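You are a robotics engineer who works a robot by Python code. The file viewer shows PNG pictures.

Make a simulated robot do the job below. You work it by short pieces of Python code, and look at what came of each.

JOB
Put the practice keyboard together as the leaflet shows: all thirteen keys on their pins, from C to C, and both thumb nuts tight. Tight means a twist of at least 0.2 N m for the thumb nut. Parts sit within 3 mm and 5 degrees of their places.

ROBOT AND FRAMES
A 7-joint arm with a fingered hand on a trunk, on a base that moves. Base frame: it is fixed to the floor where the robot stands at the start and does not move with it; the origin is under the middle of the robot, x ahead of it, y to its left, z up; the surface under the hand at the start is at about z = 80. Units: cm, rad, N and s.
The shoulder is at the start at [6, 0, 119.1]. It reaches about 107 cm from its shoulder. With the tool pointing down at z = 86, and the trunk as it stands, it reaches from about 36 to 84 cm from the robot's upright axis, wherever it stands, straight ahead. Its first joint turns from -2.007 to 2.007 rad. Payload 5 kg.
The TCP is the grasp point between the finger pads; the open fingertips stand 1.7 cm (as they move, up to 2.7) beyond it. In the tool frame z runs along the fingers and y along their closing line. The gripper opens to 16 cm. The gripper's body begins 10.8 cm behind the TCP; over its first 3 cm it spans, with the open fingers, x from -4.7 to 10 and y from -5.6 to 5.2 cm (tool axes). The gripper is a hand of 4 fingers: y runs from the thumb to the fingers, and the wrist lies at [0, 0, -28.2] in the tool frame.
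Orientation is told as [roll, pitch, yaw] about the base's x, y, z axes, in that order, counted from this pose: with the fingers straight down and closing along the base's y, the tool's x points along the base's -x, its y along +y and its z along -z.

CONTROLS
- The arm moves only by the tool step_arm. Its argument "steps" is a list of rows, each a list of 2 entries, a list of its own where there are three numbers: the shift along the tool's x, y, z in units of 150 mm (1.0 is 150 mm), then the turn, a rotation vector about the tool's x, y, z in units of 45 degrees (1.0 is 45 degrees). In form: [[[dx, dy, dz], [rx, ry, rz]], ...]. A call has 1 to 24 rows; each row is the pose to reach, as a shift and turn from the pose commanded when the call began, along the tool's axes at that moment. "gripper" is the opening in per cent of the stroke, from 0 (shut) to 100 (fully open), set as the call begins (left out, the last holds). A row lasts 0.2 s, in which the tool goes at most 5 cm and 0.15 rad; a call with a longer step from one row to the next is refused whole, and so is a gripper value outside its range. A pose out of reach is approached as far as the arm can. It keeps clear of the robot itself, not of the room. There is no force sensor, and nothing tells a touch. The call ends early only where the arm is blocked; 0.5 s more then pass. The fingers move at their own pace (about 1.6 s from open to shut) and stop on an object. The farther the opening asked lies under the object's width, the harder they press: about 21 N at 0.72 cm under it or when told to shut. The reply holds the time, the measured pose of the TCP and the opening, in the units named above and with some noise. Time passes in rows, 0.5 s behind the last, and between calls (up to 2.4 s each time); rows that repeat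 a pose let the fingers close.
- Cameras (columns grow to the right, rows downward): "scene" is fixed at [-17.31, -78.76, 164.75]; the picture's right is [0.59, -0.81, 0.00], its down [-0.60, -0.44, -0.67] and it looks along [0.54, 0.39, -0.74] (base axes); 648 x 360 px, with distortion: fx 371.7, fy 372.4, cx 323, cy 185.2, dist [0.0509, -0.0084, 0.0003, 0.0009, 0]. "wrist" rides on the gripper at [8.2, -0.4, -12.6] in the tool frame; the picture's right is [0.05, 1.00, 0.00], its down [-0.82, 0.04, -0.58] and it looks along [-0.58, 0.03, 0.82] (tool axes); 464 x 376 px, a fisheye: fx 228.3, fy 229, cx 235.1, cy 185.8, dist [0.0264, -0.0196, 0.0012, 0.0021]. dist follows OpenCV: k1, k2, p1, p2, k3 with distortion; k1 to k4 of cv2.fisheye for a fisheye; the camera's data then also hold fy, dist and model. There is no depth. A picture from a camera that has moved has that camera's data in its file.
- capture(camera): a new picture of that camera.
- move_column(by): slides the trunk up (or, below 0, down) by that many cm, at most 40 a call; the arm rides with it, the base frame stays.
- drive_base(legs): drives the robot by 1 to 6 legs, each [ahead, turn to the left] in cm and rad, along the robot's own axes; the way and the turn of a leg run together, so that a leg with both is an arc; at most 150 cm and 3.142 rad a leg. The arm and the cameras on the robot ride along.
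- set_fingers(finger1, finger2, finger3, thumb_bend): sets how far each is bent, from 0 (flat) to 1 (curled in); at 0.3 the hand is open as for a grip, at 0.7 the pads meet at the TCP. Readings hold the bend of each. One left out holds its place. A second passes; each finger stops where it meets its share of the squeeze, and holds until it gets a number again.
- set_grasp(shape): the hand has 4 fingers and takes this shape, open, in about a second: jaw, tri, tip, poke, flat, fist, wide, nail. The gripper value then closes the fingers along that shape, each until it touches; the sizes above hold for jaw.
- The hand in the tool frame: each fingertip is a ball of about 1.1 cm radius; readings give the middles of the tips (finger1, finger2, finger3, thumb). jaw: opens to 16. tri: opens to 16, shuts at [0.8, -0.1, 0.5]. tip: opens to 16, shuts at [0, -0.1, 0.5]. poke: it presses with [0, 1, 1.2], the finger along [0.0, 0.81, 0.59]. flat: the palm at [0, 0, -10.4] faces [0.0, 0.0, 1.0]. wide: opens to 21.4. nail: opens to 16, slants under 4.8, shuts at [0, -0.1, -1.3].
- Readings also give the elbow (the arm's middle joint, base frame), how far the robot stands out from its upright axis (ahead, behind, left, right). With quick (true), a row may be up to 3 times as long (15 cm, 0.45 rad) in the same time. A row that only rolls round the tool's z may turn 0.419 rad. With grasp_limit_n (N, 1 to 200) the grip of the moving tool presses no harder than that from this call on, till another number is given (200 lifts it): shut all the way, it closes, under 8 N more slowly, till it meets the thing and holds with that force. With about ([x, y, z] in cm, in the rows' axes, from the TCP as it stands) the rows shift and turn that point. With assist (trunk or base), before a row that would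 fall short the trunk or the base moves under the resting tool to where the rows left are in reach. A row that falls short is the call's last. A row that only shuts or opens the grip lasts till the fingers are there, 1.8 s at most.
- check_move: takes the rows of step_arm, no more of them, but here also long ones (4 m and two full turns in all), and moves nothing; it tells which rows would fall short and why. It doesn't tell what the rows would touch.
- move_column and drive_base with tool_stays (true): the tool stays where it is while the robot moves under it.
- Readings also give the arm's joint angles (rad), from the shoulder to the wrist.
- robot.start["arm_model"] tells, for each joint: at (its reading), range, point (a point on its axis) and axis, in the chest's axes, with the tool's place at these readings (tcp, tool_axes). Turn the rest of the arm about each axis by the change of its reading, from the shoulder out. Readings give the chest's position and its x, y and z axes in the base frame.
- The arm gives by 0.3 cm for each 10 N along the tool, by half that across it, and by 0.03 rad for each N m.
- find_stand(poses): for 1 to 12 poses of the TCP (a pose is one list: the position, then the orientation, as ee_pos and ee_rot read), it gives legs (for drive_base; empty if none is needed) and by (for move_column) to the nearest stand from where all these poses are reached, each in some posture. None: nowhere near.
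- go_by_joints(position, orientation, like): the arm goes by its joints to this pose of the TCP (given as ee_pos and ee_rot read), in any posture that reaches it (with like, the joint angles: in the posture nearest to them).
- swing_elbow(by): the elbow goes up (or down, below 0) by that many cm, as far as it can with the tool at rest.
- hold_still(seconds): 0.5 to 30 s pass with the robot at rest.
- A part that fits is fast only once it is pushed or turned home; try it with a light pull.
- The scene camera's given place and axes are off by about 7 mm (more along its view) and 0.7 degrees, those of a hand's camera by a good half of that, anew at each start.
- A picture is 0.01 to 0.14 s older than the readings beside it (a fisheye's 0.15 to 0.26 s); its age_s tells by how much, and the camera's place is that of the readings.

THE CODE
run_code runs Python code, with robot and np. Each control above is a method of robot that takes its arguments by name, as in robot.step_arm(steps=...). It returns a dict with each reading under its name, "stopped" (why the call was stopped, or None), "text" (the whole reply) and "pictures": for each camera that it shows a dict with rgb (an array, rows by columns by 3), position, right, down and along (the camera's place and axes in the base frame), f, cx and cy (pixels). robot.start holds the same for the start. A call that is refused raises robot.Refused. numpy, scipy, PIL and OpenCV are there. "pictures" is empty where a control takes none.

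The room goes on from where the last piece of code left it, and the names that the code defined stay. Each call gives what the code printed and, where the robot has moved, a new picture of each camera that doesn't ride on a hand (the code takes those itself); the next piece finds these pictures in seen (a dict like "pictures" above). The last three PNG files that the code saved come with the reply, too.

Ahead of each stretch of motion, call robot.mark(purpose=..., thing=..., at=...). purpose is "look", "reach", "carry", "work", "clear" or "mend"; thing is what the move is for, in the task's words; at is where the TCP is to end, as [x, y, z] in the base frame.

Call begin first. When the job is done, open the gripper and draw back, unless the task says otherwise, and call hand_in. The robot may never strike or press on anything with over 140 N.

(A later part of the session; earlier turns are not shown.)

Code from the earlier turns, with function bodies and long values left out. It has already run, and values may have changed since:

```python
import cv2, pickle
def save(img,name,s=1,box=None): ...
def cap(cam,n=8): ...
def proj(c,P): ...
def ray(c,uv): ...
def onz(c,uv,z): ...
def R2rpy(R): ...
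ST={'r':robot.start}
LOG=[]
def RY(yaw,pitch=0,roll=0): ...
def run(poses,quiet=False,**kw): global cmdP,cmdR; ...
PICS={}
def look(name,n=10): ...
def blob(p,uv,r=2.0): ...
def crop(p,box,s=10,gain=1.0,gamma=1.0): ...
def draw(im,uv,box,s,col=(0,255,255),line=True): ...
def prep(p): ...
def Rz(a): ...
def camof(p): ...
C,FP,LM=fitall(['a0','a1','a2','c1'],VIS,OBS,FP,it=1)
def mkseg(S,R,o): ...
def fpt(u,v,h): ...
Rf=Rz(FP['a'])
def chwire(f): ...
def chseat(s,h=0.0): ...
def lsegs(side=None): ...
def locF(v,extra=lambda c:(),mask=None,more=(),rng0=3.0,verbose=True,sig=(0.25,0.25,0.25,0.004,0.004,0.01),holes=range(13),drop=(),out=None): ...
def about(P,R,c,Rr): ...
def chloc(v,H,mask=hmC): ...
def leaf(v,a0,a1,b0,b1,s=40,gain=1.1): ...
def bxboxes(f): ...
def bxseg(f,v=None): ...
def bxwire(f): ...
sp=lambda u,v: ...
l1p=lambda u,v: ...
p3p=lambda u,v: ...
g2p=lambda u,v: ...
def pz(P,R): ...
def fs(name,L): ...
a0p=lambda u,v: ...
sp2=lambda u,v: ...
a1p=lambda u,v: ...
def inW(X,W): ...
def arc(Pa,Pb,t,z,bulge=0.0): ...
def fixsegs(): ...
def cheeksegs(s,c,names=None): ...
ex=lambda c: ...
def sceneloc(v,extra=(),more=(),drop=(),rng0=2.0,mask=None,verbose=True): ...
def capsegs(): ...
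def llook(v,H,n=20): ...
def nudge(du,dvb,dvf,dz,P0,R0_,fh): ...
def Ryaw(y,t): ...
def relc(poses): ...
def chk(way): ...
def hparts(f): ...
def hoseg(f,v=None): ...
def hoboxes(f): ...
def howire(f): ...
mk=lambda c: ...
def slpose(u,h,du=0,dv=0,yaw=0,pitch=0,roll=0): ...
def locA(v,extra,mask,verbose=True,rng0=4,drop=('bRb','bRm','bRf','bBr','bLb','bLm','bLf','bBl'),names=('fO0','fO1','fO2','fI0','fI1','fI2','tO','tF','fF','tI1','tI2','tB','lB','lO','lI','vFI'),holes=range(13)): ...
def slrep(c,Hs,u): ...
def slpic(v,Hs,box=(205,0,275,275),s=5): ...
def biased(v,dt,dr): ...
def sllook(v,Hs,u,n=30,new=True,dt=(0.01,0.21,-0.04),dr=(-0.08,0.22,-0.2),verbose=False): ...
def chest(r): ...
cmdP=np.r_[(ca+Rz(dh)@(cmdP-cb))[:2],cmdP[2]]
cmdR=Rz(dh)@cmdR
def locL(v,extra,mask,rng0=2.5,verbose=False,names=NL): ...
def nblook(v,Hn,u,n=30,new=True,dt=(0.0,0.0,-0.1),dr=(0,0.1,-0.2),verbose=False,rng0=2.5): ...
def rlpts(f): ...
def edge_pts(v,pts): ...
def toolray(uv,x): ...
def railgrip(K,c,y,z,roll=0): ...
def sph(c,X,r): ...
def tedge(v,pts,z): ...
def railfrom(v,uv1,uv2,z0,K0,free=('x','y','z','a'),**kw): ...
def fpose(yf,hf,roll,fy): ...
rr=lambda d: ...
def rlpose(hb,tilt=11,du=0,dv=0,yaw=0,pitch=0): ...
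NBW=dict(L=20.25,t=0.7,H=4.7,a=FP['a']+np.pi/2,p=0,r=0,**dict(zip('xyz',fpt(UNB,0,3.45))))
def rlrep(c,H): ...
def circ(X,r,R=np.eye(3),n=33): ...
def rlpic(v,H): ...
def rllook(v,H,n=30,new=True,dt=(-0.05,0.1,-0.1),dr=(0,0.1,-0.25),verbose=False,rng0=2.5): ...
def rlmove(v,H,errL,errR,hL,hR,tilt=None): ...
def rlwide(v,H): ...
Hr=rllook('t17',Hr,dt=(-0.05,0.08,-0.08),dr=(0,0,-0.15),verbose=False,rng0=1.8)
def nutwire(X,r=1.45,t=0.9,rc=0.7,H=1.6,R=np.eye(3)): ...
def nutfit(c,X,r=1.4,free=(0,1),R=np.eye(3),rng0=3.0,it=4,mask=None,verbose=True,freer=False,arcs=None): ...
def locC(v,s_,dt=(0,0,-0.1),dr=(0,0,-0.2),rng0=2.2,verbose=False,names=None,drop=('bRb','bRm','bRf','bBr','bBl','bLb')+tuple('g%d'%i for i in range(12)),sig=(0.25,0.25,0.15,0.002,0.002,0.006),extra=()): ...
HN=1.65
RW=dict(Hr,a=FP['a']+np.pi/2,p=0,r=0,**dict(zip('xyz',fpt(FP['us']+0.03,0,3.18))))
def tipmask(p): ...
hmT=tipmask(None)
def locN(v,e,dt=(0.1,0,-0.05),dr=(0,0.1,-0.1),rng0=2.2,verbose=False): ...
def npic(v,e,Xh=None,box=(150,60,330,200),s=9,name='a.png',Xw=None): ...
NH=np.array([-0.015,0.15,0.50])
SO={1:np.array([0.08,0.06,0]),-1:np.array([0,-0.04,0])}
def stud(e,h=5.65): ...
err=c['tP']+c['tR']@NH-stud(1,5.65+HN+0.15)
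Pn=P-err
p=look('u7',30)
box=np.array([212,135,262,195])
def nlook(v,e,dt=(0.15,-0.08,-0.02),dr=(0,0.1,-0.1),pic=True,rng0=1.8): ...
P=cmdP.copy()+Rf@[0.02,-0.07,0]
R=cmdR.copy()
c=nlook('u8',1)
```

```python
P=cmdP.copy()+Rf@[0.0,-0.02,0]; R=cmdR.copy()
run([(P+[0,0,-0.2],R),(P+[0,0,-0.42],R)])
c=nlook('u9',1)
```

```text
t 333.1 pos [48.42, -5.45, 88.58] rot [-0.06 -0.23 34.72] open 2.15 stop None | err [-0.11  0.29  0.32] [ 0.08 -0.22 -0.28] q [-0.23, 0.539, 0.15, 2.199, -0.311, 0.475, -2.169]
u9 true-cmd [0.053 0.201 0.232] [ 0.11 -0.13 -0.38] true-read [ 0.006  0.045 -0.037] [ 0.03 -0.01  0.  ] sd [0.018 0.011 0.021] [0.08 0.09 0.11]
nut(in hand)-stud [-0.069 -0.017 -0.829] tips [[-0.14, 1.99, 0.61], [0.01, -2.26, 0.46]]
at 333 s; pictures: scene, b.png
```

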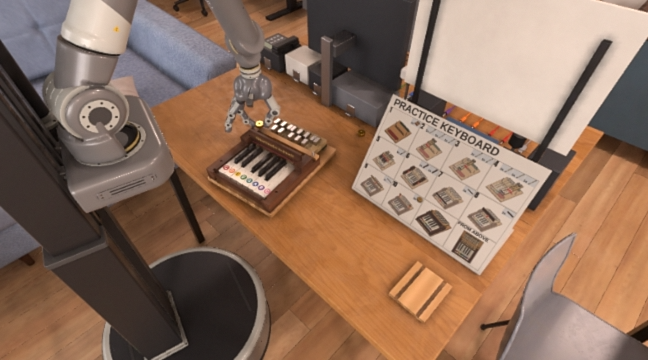

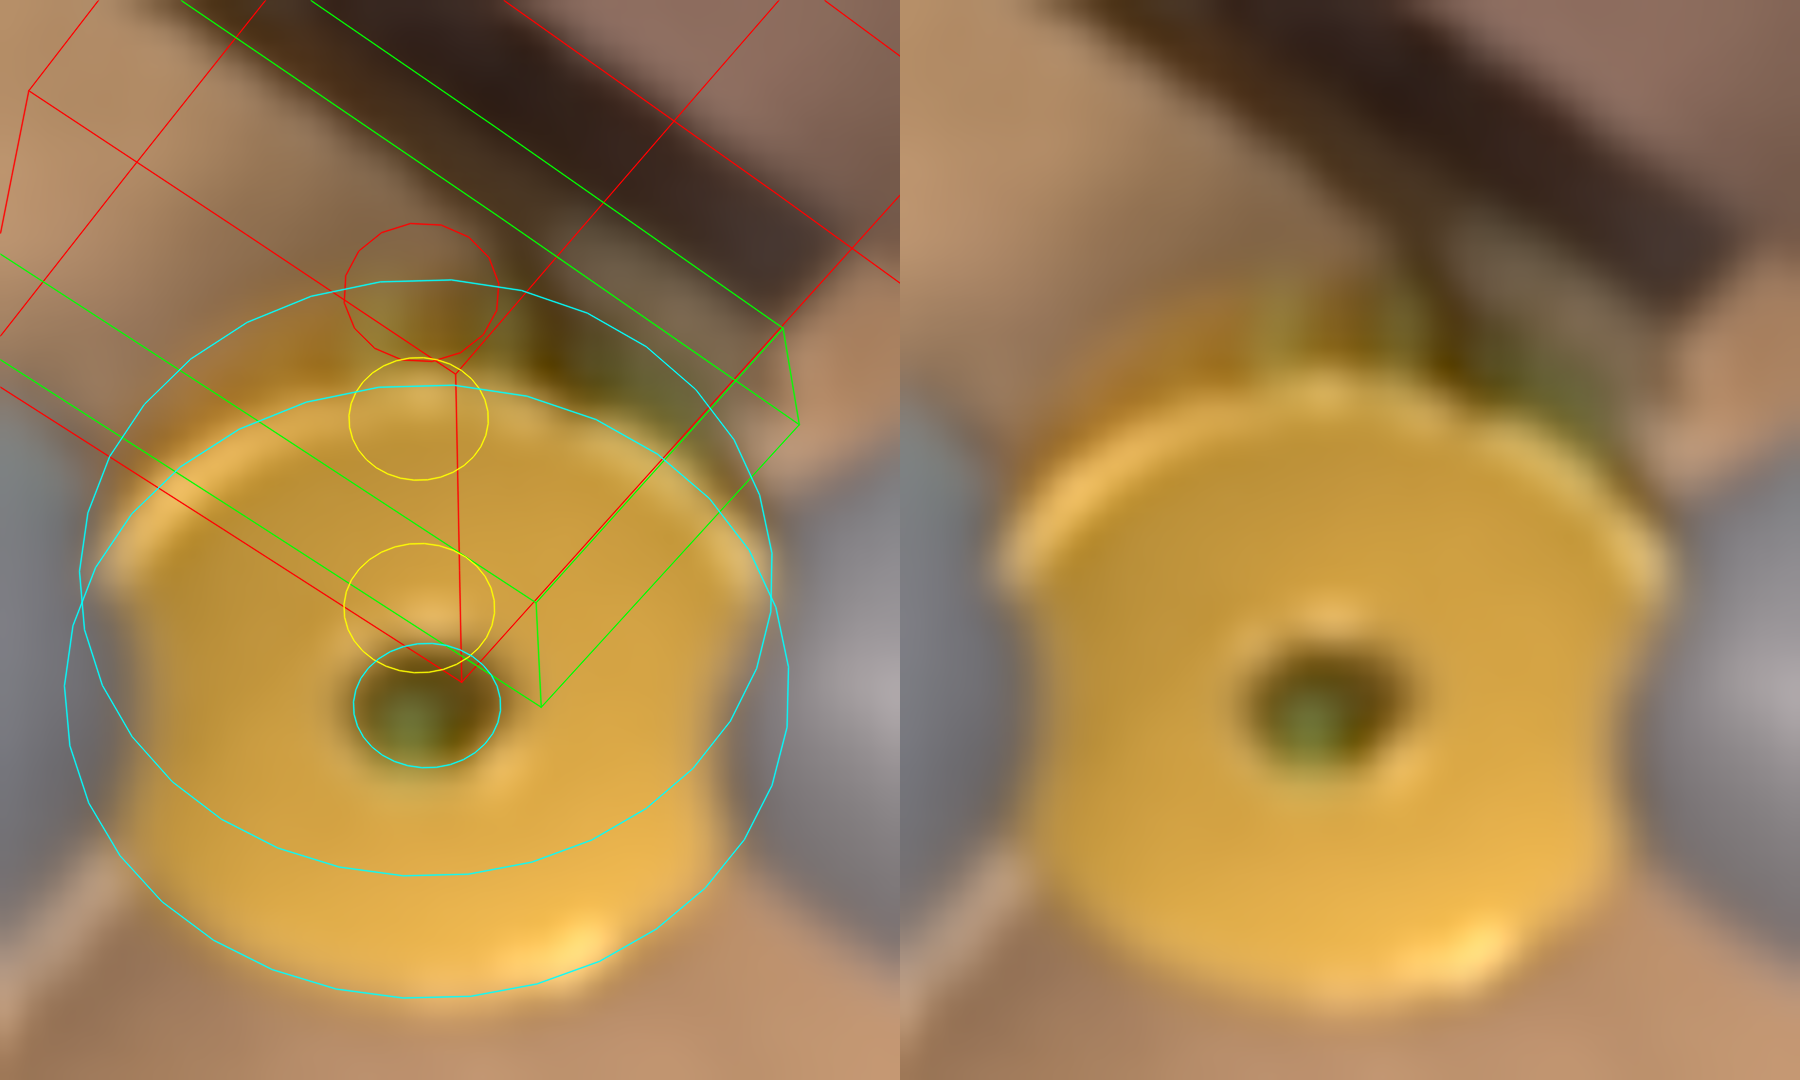

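```python
P=cmdP.copy()+Rf@[0.03,0.0,0]; R=cmdR.copy()
run([(P+[0,0,-0.18],R),(P+[0,0,-0.35],R)])
c=nlook('u10',1)
```

```text
t 334.2 pos [48.46, -5.44, 88.28] rot [ 0.06 -0.23 34.78] open 2.15 stop None | err [-0.1   0.3   0.37] [ 0.18 -0.16 -0.22] q [-0.229, 0.548, 0.15, 2.197, -0.311, 0.468, -2.168]
u10 true-cmd [0.112 0.237 0.215] [ 0.12 -0.05 -0.53] true-read [ 0.004  0.052 -0.084] [-0.06  0.   -0.21] sd [0.021 0.012 0.025] [0.1  0.09 0.14]
nut(in hand)-stud [ 0.02   0.018 -1.196] tips [[-0.14, 1.99, 0.61], [0.01, -2.26, 0.46]]
at 334 s; pictures: scene, b.png
```

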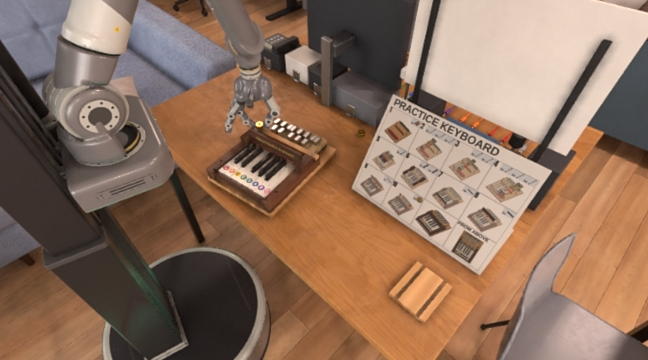

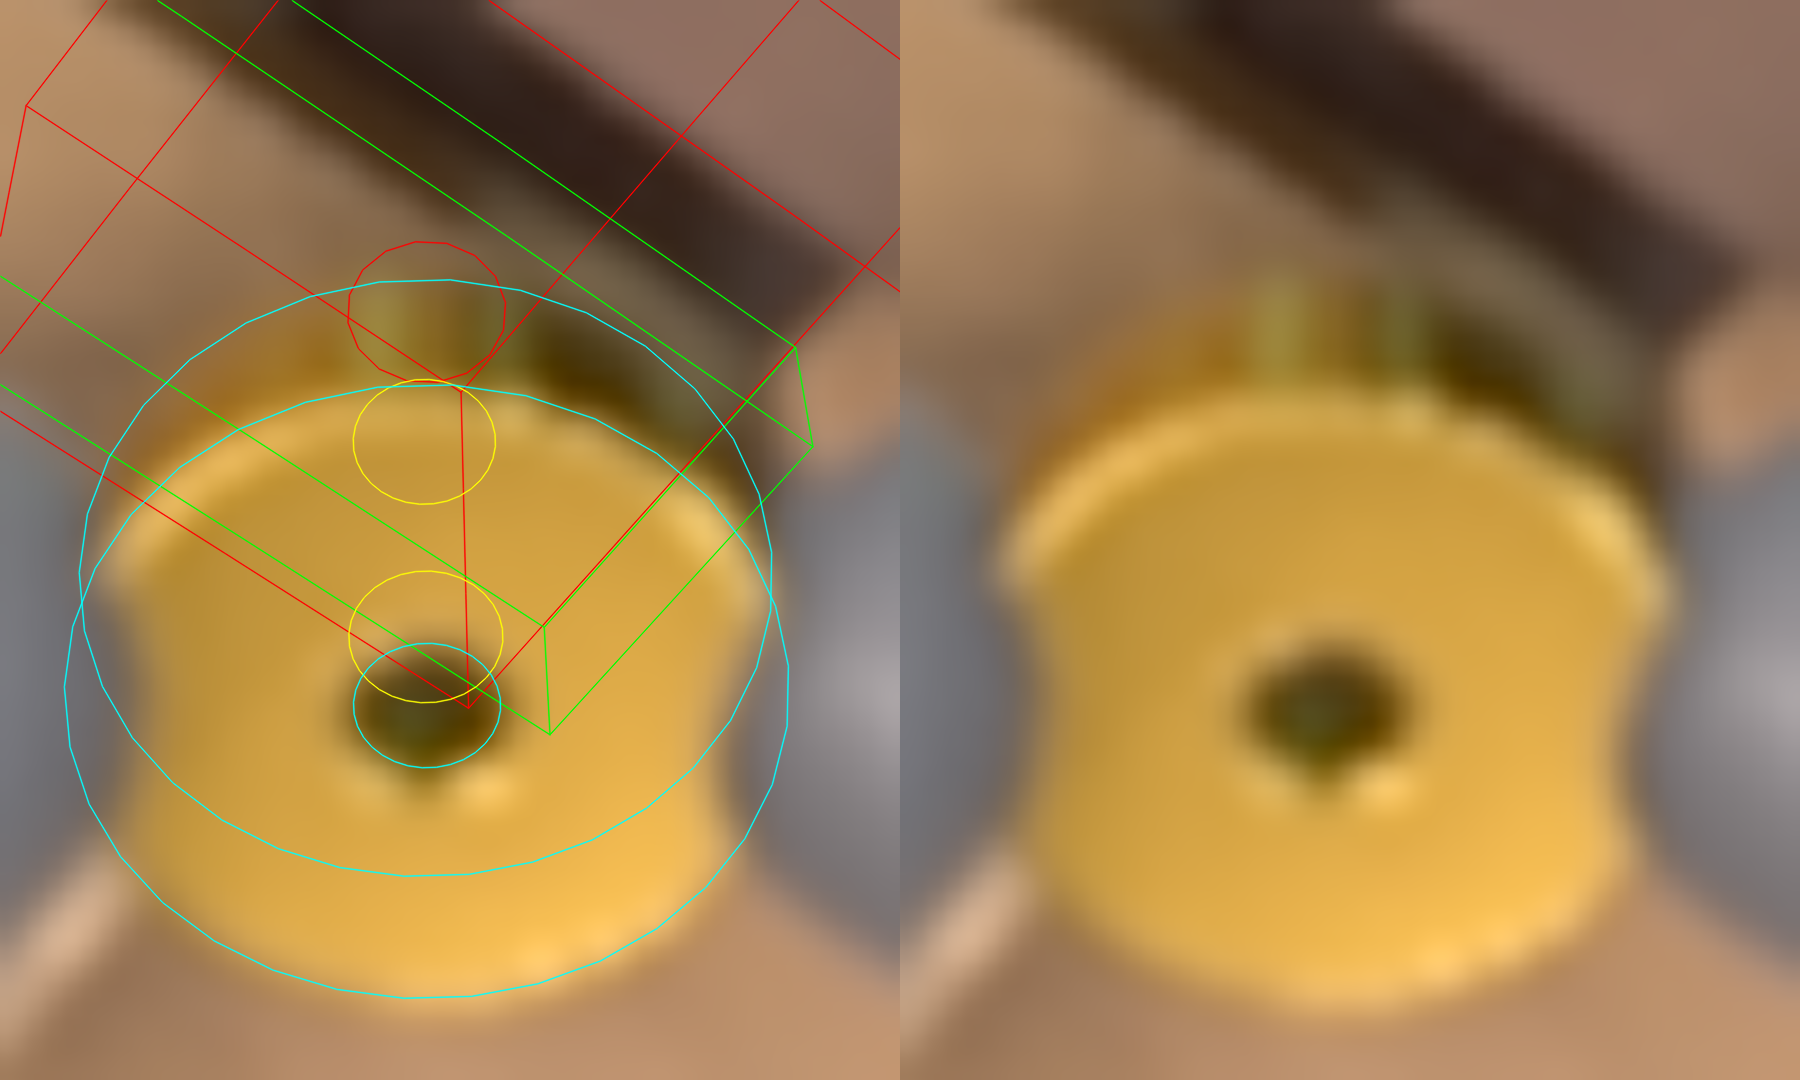

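```python
robot.mark(purpose='work',thing='thumb nut',at=[float(x) for x in cmdP])
PL=cmdP.copy()
def yawrows(P,y0,y1,n=3,dz=0.0,hold=0):
    w=np.array([0.27,0.65,1.0]) if n==3 else np.linspace(0,1,n+1)[1:]
    return [(P,RY(y0))]*hold+[(P+[0,0,dz*t],RY(y0+(y1-y0)*t)) for t in w]
run(yawrows(PL,35,-27,n=4,dz=-0.05)); print(ST['r']['fingertips'])
c=nlook('u11',1,dt=(0.12,0.08,-0.05))
npic('u11',1,NH)
```

```text
t 335.3 pos [48.49, -5.49, 88.25] rot [  0.29  -0.11 -26.93] open 2.12 stop None | err [-0.07  0.25  0.39] [ 0.2  -0.23  0.07] q [-0.454, 0.545, -0.103, 2.197, 0.031, 0.466, -1.396]
[[2.98, 9.5, 0.39], [-0.14, 1.99, 0.61], [-3.0, 9.39, 0.56], [0.01, -2.26, 0.46]]
u11 true-cmd [-0.041 -0.006  0.144] [ 0.15 -0.15 -2.79] true-read [-0.05  -0.319 -0.128] [-0.05 -0.02 -2.77] sd [0.023 0.051 0.053] [0.1  0.09 0.5 ]
nut(in hand)-stud [ 0.025 -0.234 -1.317] tips [[-0.14, 1.99, 0.61], [0.01, -2.26, 0.46]]
at 335 s; pictures: scene, b.png, a.png
```

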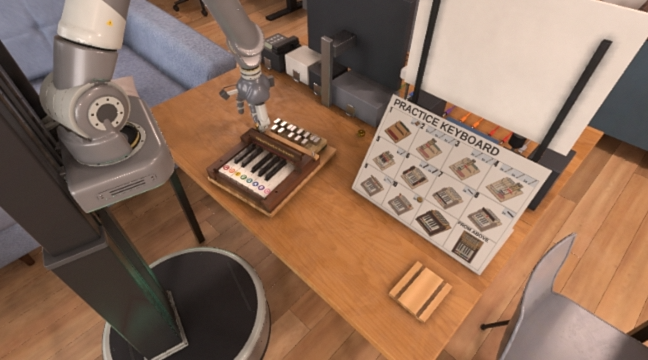

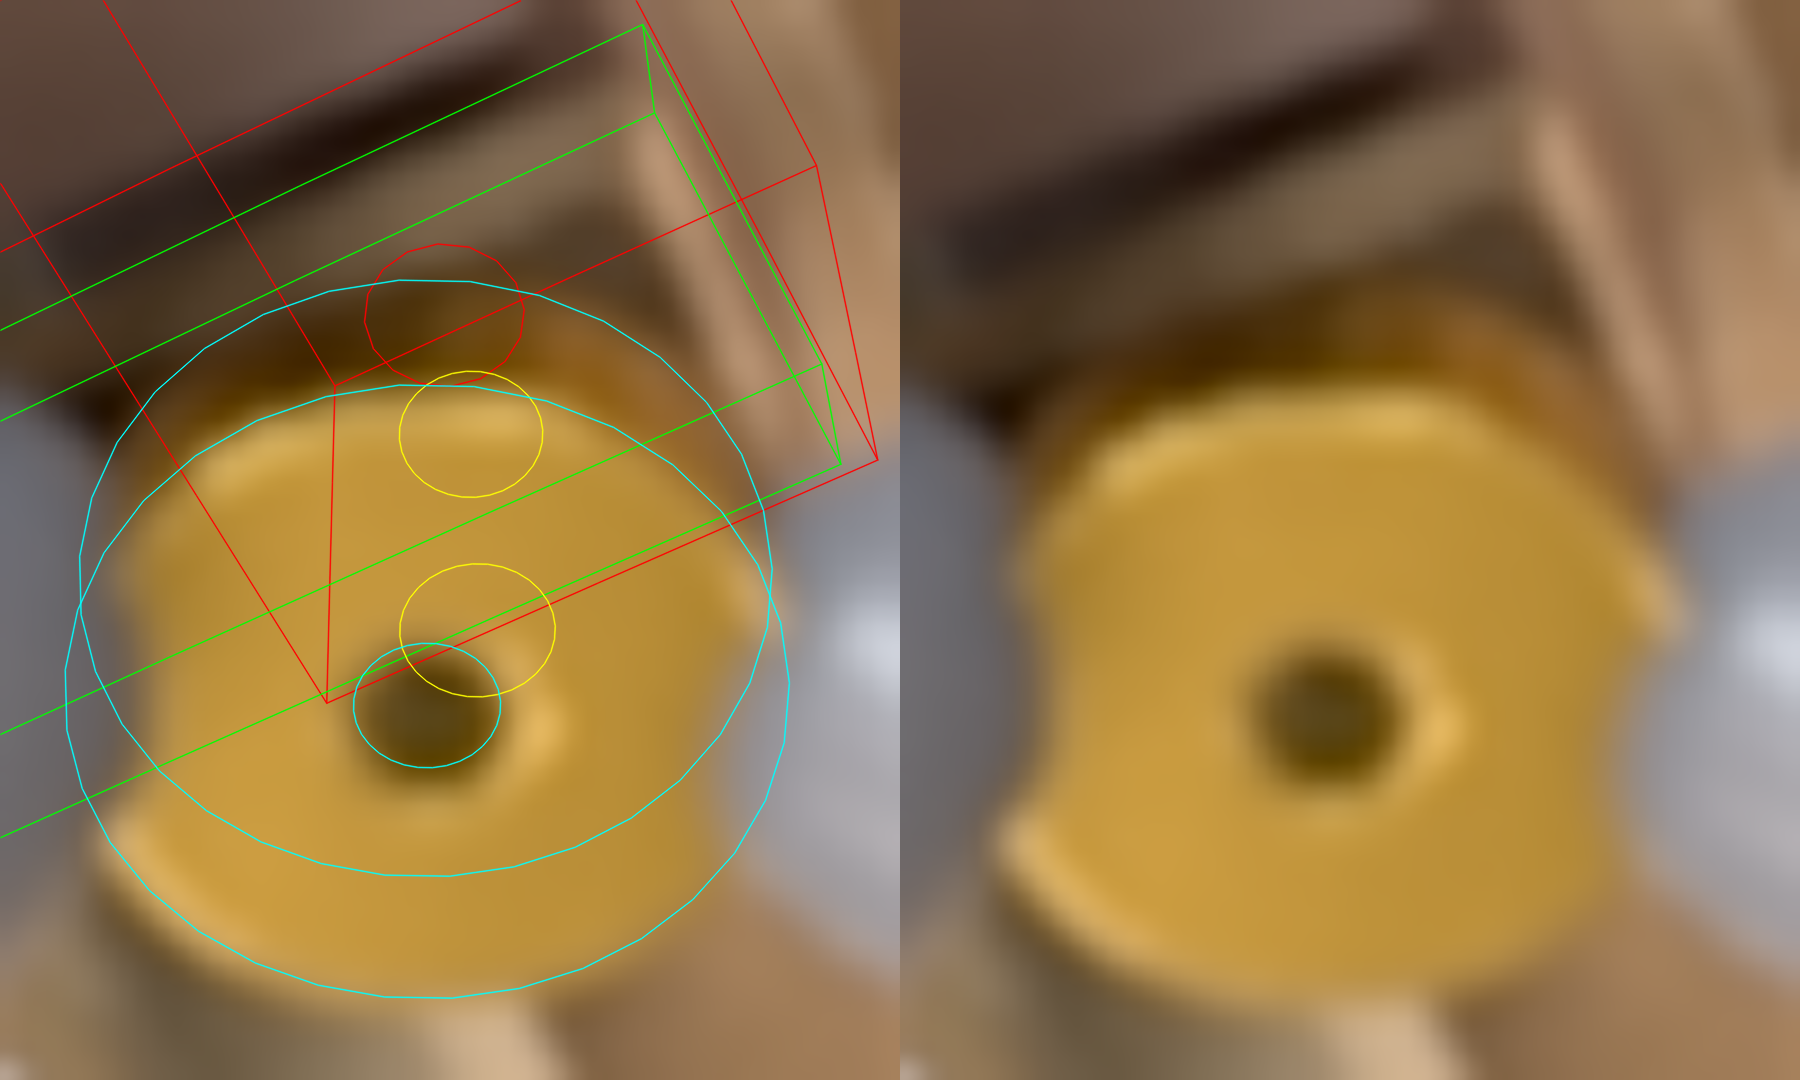

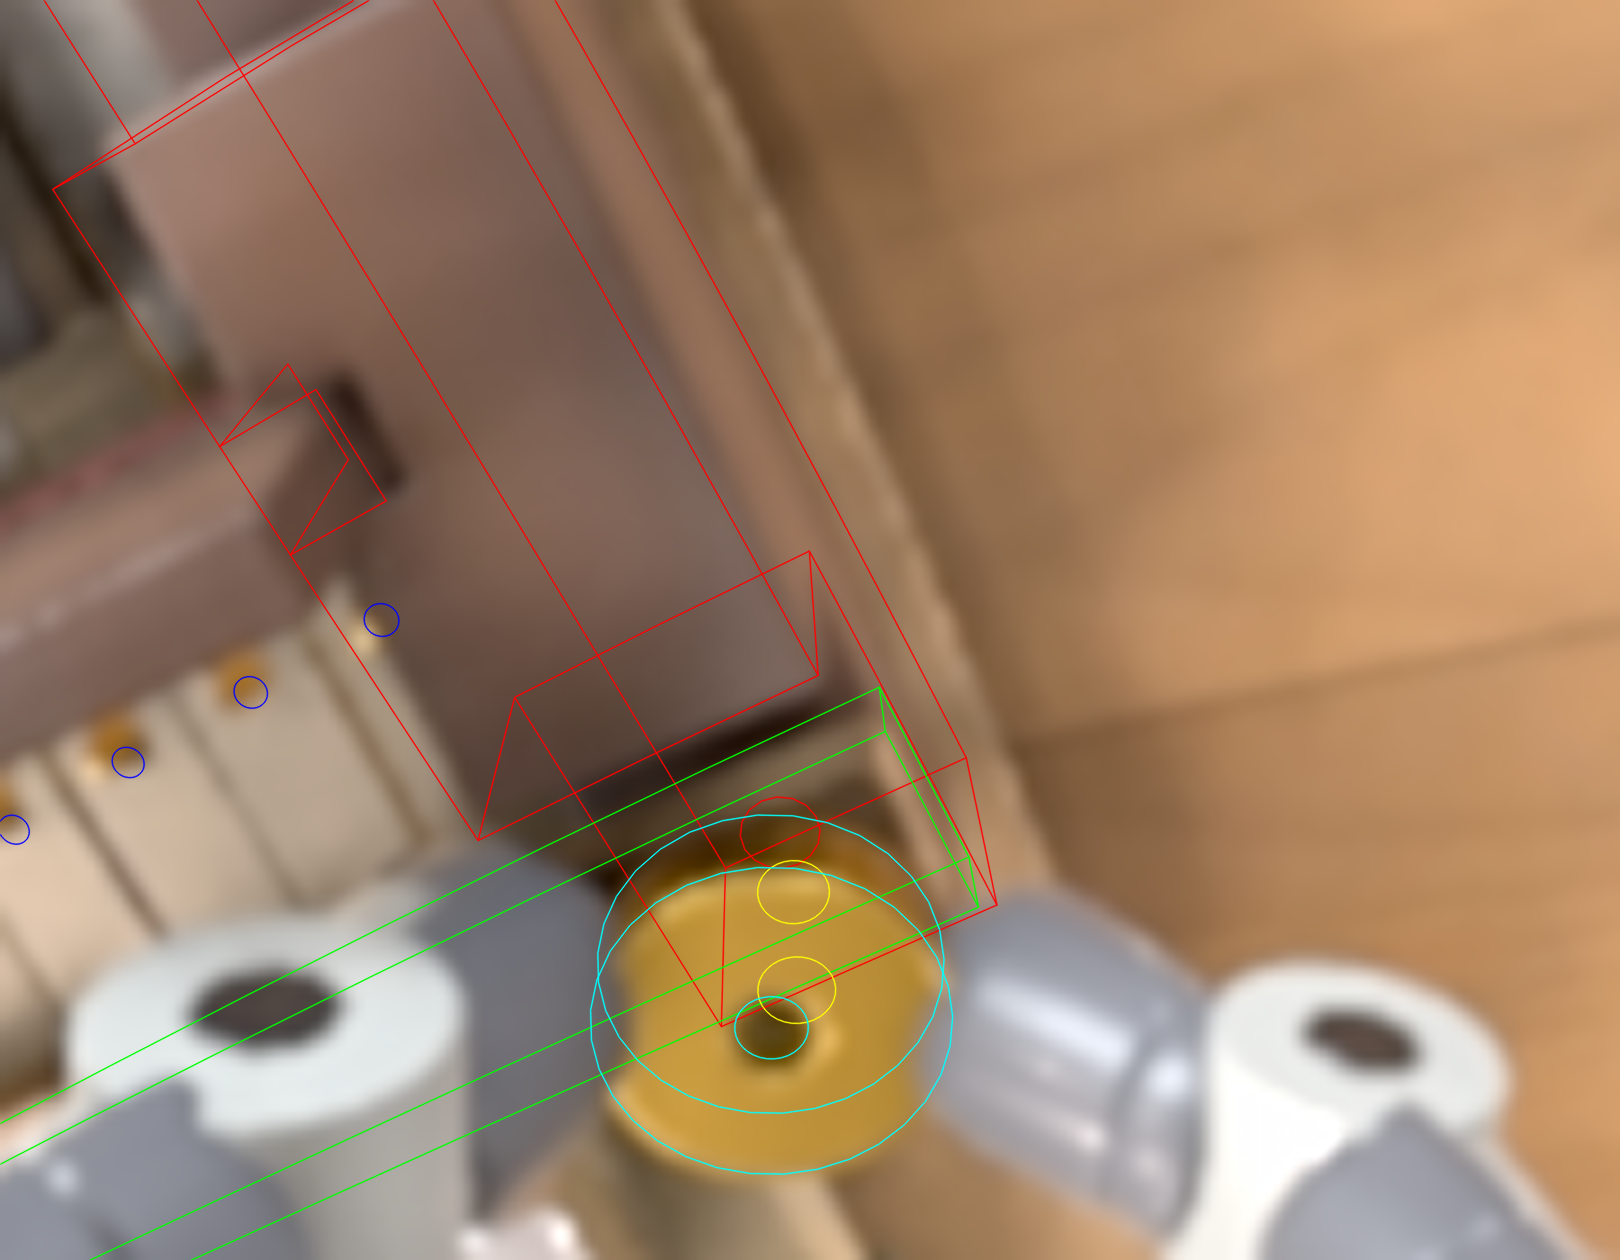

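```python
PL=cmdP.copy()+[0,0,0.05]
run(yawrows(PL,-27,35),gripper=21)
def nheight(v,e,dt=(0.15,-0.08,-0.02),new=True,pic=True,h0=6.1,dr=(0,0.1,-0.1)):
    p=look(v,30) if new else PICS[v]; prep(p); c=locN(v,e,dt=dt,dr=dr,rng0=1.8)
    S=stud(e,h0); hm=hmT.copy(); hm[140:200,214:260]=False
    uv=proj(c,S); b=blob(p,blob(p,uv,6.0),5.5); X=onz(c,b,S[2]); d=(S-c['position'])[:2]; n=np.linalg.norm(d); d=d/n
    r=ray(c,b); t=n/(r[:2]@d); Y=c['position']+r*t
    print(v,'nut top h %.3f lateral %.3f'%(Y[2]-FP['z'],np.cross(d,(Y-S)[:2])),'tcp-nut',np.round(c['tR'].T@(Y-c['tP']),2),np.round(b,2))
    box=np.array([207,135,267,195])
    if pic: save(np.hstack([npic(v,e,NH,box,15,None,Xw=Y),crop(c,box,15,1.5,0.75)]),'b.png')
    return Y[2]-FP['z']
for v in ('u9','u10'): nheight(v,1,new=False,pic=False)
nheight('u12',1); print(PICS['u12']['tips'])
```

```text
t 336.5 pos [48.41, -5.45, 88.22] rot [ 0.34  0.   35.18] open 3.24 stop None | err [-0.15  0.29  0.31] [0.28 0.2  0.18] q [-0.23, 0.55, 0.143, 2.192, -0.293, 0.478, -2.201]
u9 true-cmd [0.053 0.201 0.232] [ 0.11 -0.13 -0.38] true-read [ 0.006  0.045 -0.037] [ 0.03 -0.01  0.  ] sd [0.018 0.011 0.021] [0.08 0.09 0.11]
u9 nut top h 6.343 lateral 0.042 tcp-nut [-0.08  0.17  0.63] [235.42 173.53]
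u10 true-cmd [0.112 0.237 0.215] [ 0.12 -0.05 -0.53] true-read [ 0.004  0.052 -0.084] [-0.06  0.   -0.21] sd [0.021 0.012 0.025] [0.1  0.09 0.14]
u10 nut top h 6.189 lateral 0.010 tcp-nut [0.01 0.16 0.42] [235.34 174.07]
u12 true-cmd [0.049 0.148 0.046] [0.26 0.29 0.29] true-read [-0.038  0.009 -0.173] [-0.02 -0.01  0.21] sd [0.019 0.013 0.023] [0.08 0.09 0.17]
u12 nut top h 6.205 lateral 0.010 tcp-nut [-0.09  0.19  0.23] [235.8  176.88]
[[ 2.98 11.85 -0.97]
 [ 0.03  2.73  0.75]
 [-3.06 11.87 -1.05]
 [-0.02 -2.92  0.4 ]]
at 337 s; pictures: scene, b.png
```

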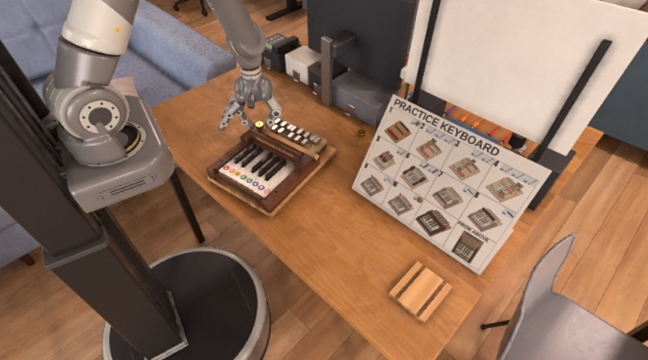

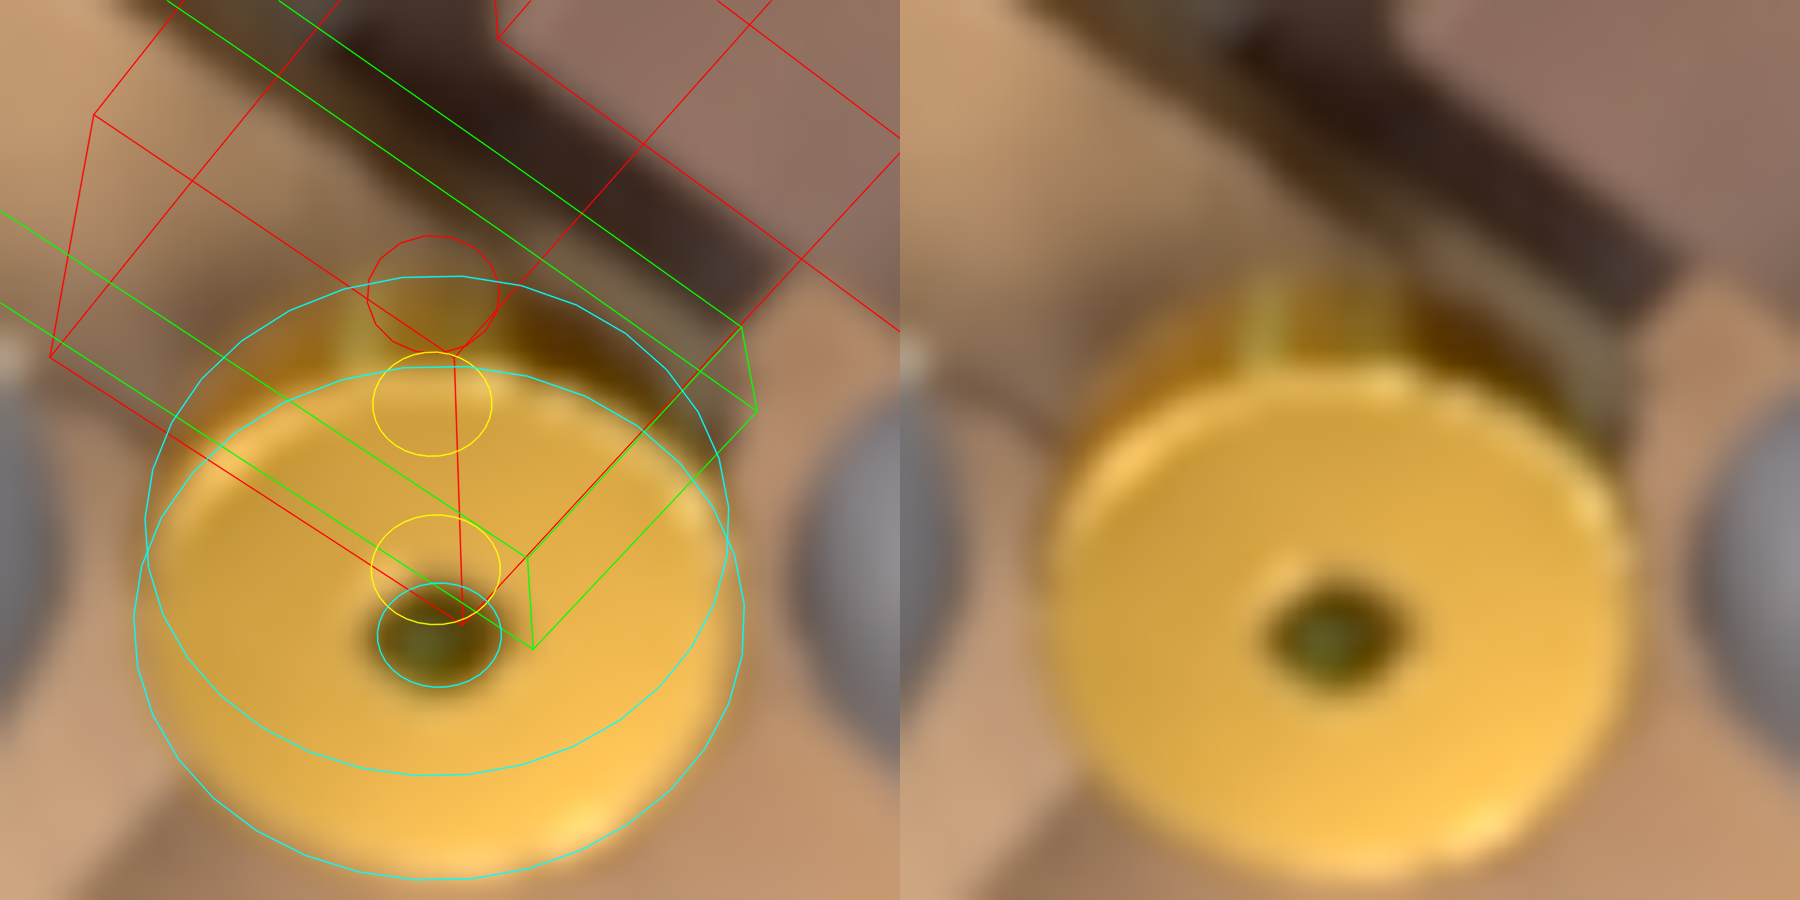

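```python
PL=cmdP.copy()+Rf@[0.06,0.06,0.08]
def strokes(P,y0,y1,n,grip=14.5,opn=21,dz=0.0):
    for i in range(n):
        Pi=P+[0,0,dz*i]
        r=run(yawrows(Pi,y0,y1,dz=dz),gripper=grip,quiet=True); a=(np.round(np.degrees(r['ee_rot']),2),r['opening'],np.round(np.array(r['ee_pos'])-cmdP,2),r['fingertips'][1],r['fingertips'][3])
        if r['stopped']: break
        r=run(yawrows(Pi+[0,0,dz],y1,y0),gripper=opn,quiet=True); print(i,*a,'| back',np.round(np.degrees(r['ee_rot']),2),np.round(np.array(r['ee_pos'])-cmdP,2))
        if r['stopped']: break
strokes(PL,34,-27,6)
nheight('u13',1); print(ST['r']['time'])
```

```text
0 [  0.29   0.06 -27.5 ] 2.55 [-0.21  0.25  0.16] [0.01, 2.1, 0.53] [-0.04, -2.27, 0.3] | back [ 0.17  0.06 34.15] [-0.21  0.27  0.19]
1 [  0.46   0.11 -27.27] 2.42 [-0.32  0.26  0.25] [0.04, 2.21, 0.66] [-0.05, -2.52, 0.44] | back [ 0.23 -0.29 34.38] [-0.3   0.22  0.39]
2 [  0.29   0.23 -27.39] 2.54 [-0.28  0.26  0.26] [-0.05, 2.08, 0.52] [0.08, -2.4, 0.32] | back [ 0.17 -0.34 34.26] [-0.2   0.07  0.3 ]
3 [  0.23   0.11 -27.39] 2.41 [-0.18  0.27  0.22] [0.02, 2.15, 0.65] [-0.04, -2.42, 0.45] | back [ 0.17 -0.29 34.49] [-0.05  0.31  0.2 ]
4 [  0.23   0.11 -27.04] 2.44 [-0.18  0.34  0.26] [0.11, 2.12, 0.61] [-0.04, -2.41, 0.37] | back [ 0.06  0.11 34.43] [-0.21  0.24  0.36]
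5 [  0.29   0.06 -27.27] 2.62 [-0.17  0.27  0.13] [0.0, 2.13, 0.44] [0.03, -2.28, 0.32] | back [ 0.17 -0.34 34.26] [-0.16  0.32  0.18]
u13 true-cmd [0.098 0.102 0.136] [ 0.32 -0.09 -0.8 ] true-read [ 0.109 -0.065 -0.033] [-0.02  0.   -0.97] sd [0.018 0.012 0.022] [0.08 0.09 0.14]
u13 nut top h 6.228 lateral -0.007 tcp-nut [0.01 0.22 0.38] [236.35 174.41]
350.1
at 350 s; pictures: scene, b.png
```

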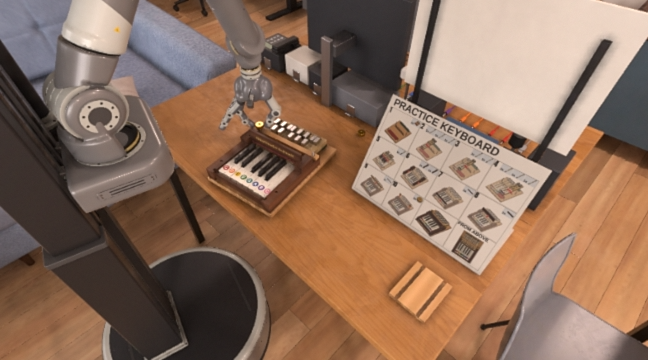

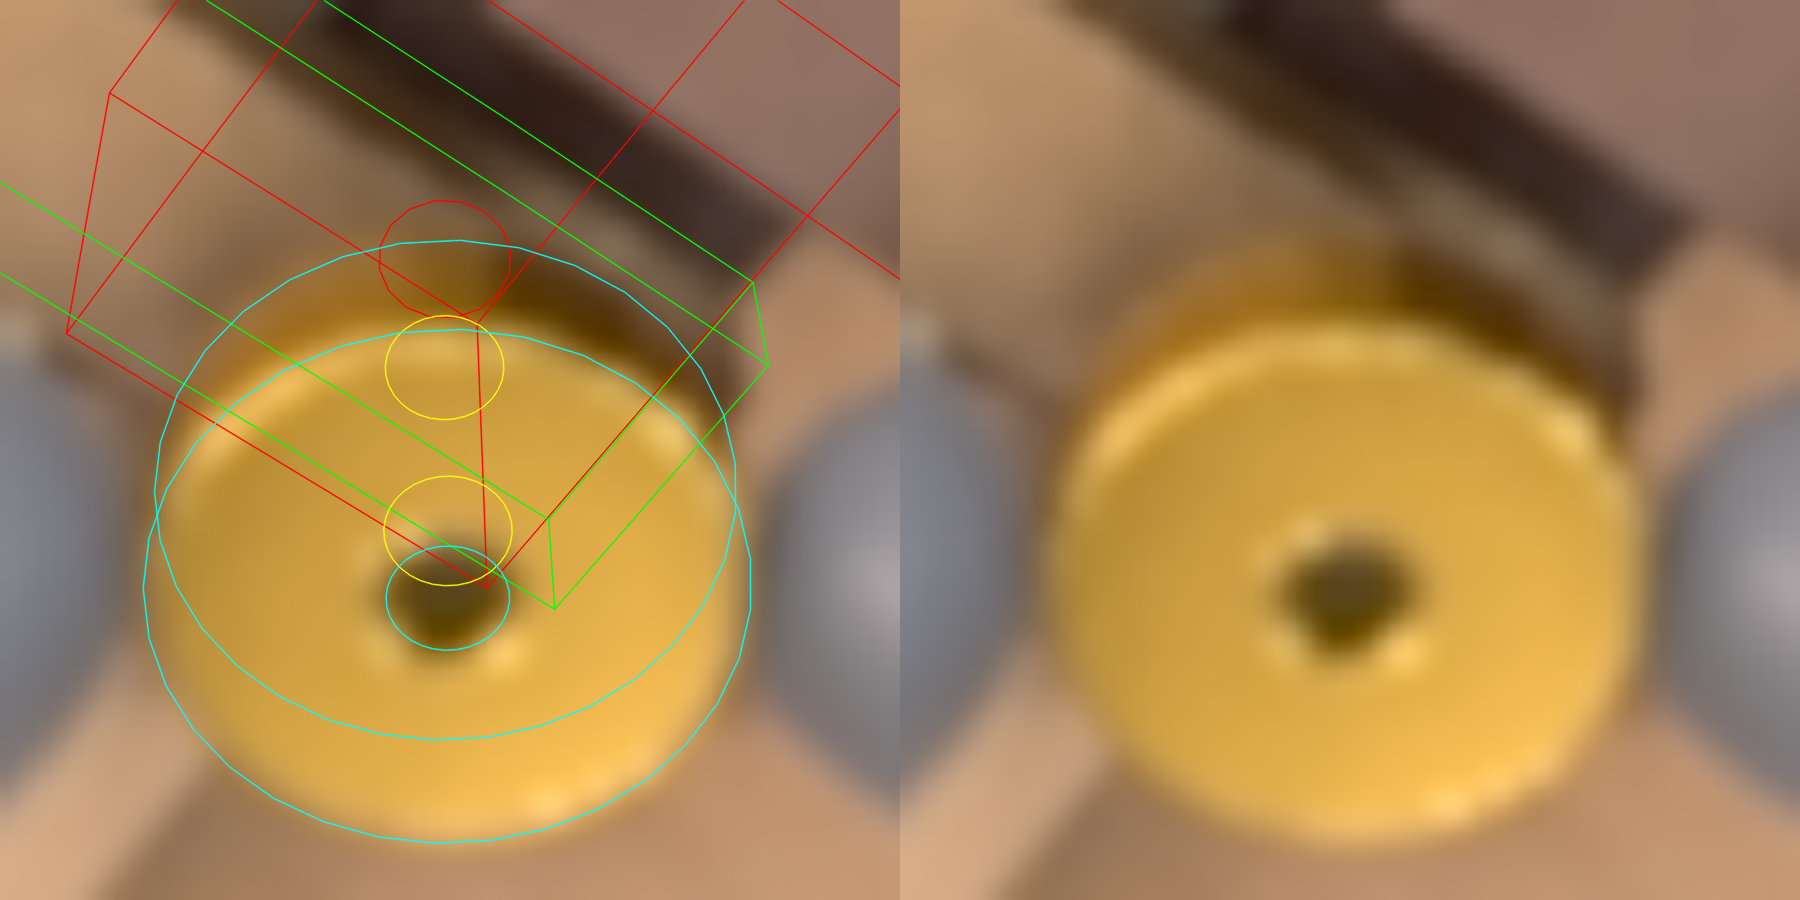

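```python
for P_,R_,r_ in LOG[-15:]: print(r_['time'],r_['opening'],np.round(np.degrees(r_['ee_rot'][2]),1),r_['fingertips'],r_['bend'])
p=look('u13b',30)
box=np.array([195,140,280,205]); save(np.vstack([np.hstack([crop(PICS[v],box,11,1.4,0.8) for v in vs]) for vs in (('u10','u12'),('u13','u13b'))]),'a.png')
S_=cap('scene',30); PICS['S21']=S_; save(crop(S_,(235,105,285,145),24,1.2,0.85),'b.png')
```

```text
334.2 2.15 34.8 [[2.98, 9.5, 0.39], [-0.14, 1.99, 0.61], [-3.0, 9.39, 0.56], [0.01, -2.26, 0.46]] [0.27, 0.65, 0.27, 0.65]
335.3 2.12 -26.9 [[2.98, 9.5, 0.39], [-0.14, 1.99, 0.61], [-3.0, 9.39, 0.56], [0.01, -2.26, 0.46]] [0.27, 0.65, 0.27, 0.65]
336.5 3.24 35.2 [[2.98, 11.85, -0.97], [0.03, 2.73, 0.75], [-3.06, 11.87, -1.05], [-0.02, -2.92, 0.4]] [0.07, 0.62, 0.07, 0.62]
337.6 2.55 -27.5 [[2.94, 10.55, -0.08], [0.01, 2.1, 0.53], [-2.95, 10.59, -0.05], [-0.04, -2.27, 0.3]] [0.18, 0.65, 0.17, 0.64]
338.7 3.26 34.1 [[2.93, 11.48, -0.77], [-0.02, 2.62, 0.53], [-3.08, 11.65, -0.78], [0.06, -2.79, 0.43]] [0.1, 0.63, 0.08, 0.62]
339.8 2.42 -27.3 [[3.03, 12.03, -1.14], [0.04, 2.21, 0.66], [-2.98, 11.5, -0.69], [-0.05, -2.52, 0.44]] [0.06, 0.65, 0.08, 0.64]
340.9 3.18 34.4 [[3.0, 12.39, -1.2], [-0.01, 2.71, 0.64], [-2.98, 11.66, -0.8], [0.02, -2.86, 0.34]] [0.03, 0.62, 0.07, 0.62]
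342.0 2.54 -27.4 [[3.05, 11.15, -0.45], [-0.05, 2.08, 0.52], [-2.99, 11.11, -0.42], [0.08, -2.4, 0.32]] [0.12, 0.65, 0.13, 0.64]
343.1 3.37 34.3 [[2.96, 11.81, -0.97], [0.0, 2.6, 0.6], [-3.0, 11.75, -0.86], [-0.07, -2.72, 0.36]] [0.07, 0.63, 0.08, 0.62]
344.2 2.41 -27.4 [[2.99, 11.67, -0.71], [0.02, 2.15, 0.65], [-3.02, 11.69, -0.9], [-0.04, -2.42, 0.45]] [0.08, 0.65, 0.08, 0.64]
345.3 3.25 34.5 [[2.98, 11.99, -1.0], [0.03, 2.73, 0.6], [-2.95, 12.14, -1.22], [-0.06, -2.9, 0.37]] [0.05, 0.62, 0.05, 0.62]
346.6 2.44 -27.0 [[3.01, 10.83, -0.22], [0.11, 2.12, 0.61], [-3.0, 10.7, -0.25], [-0.04, -2.41, 0.37]] [0.16, 0.65, 0.16, 0.64]
347.9 3.28 34.4 [[2.94, 12.18, -1.34], [-0.02, 2.7, 0.57], [-3.0, 11.41, -0.65], [0.07, -2.89, 0.45]] [0.04, 0.62, 0.09, 0.62]
349.0 2.62 -27.3 [[3.01, 11.12, -0.53], [0.0, 2.13, 0.44], [-3.06, 10.7, -0.08], [0.03, -2.28, 0.32]] [0.13, 0.65, 0.15, 0.64]
350.1 3.29 34.3 [[3.03, 11.33, -0.56], [-0.01, 2.49, 0.52], [-3.06, 10.7, -0.08], [-0.04, -2.7, 0.25]] [0.12, 0.63, 0.16, 0.62]
at 350 s; pictures: a.png, b.png
```

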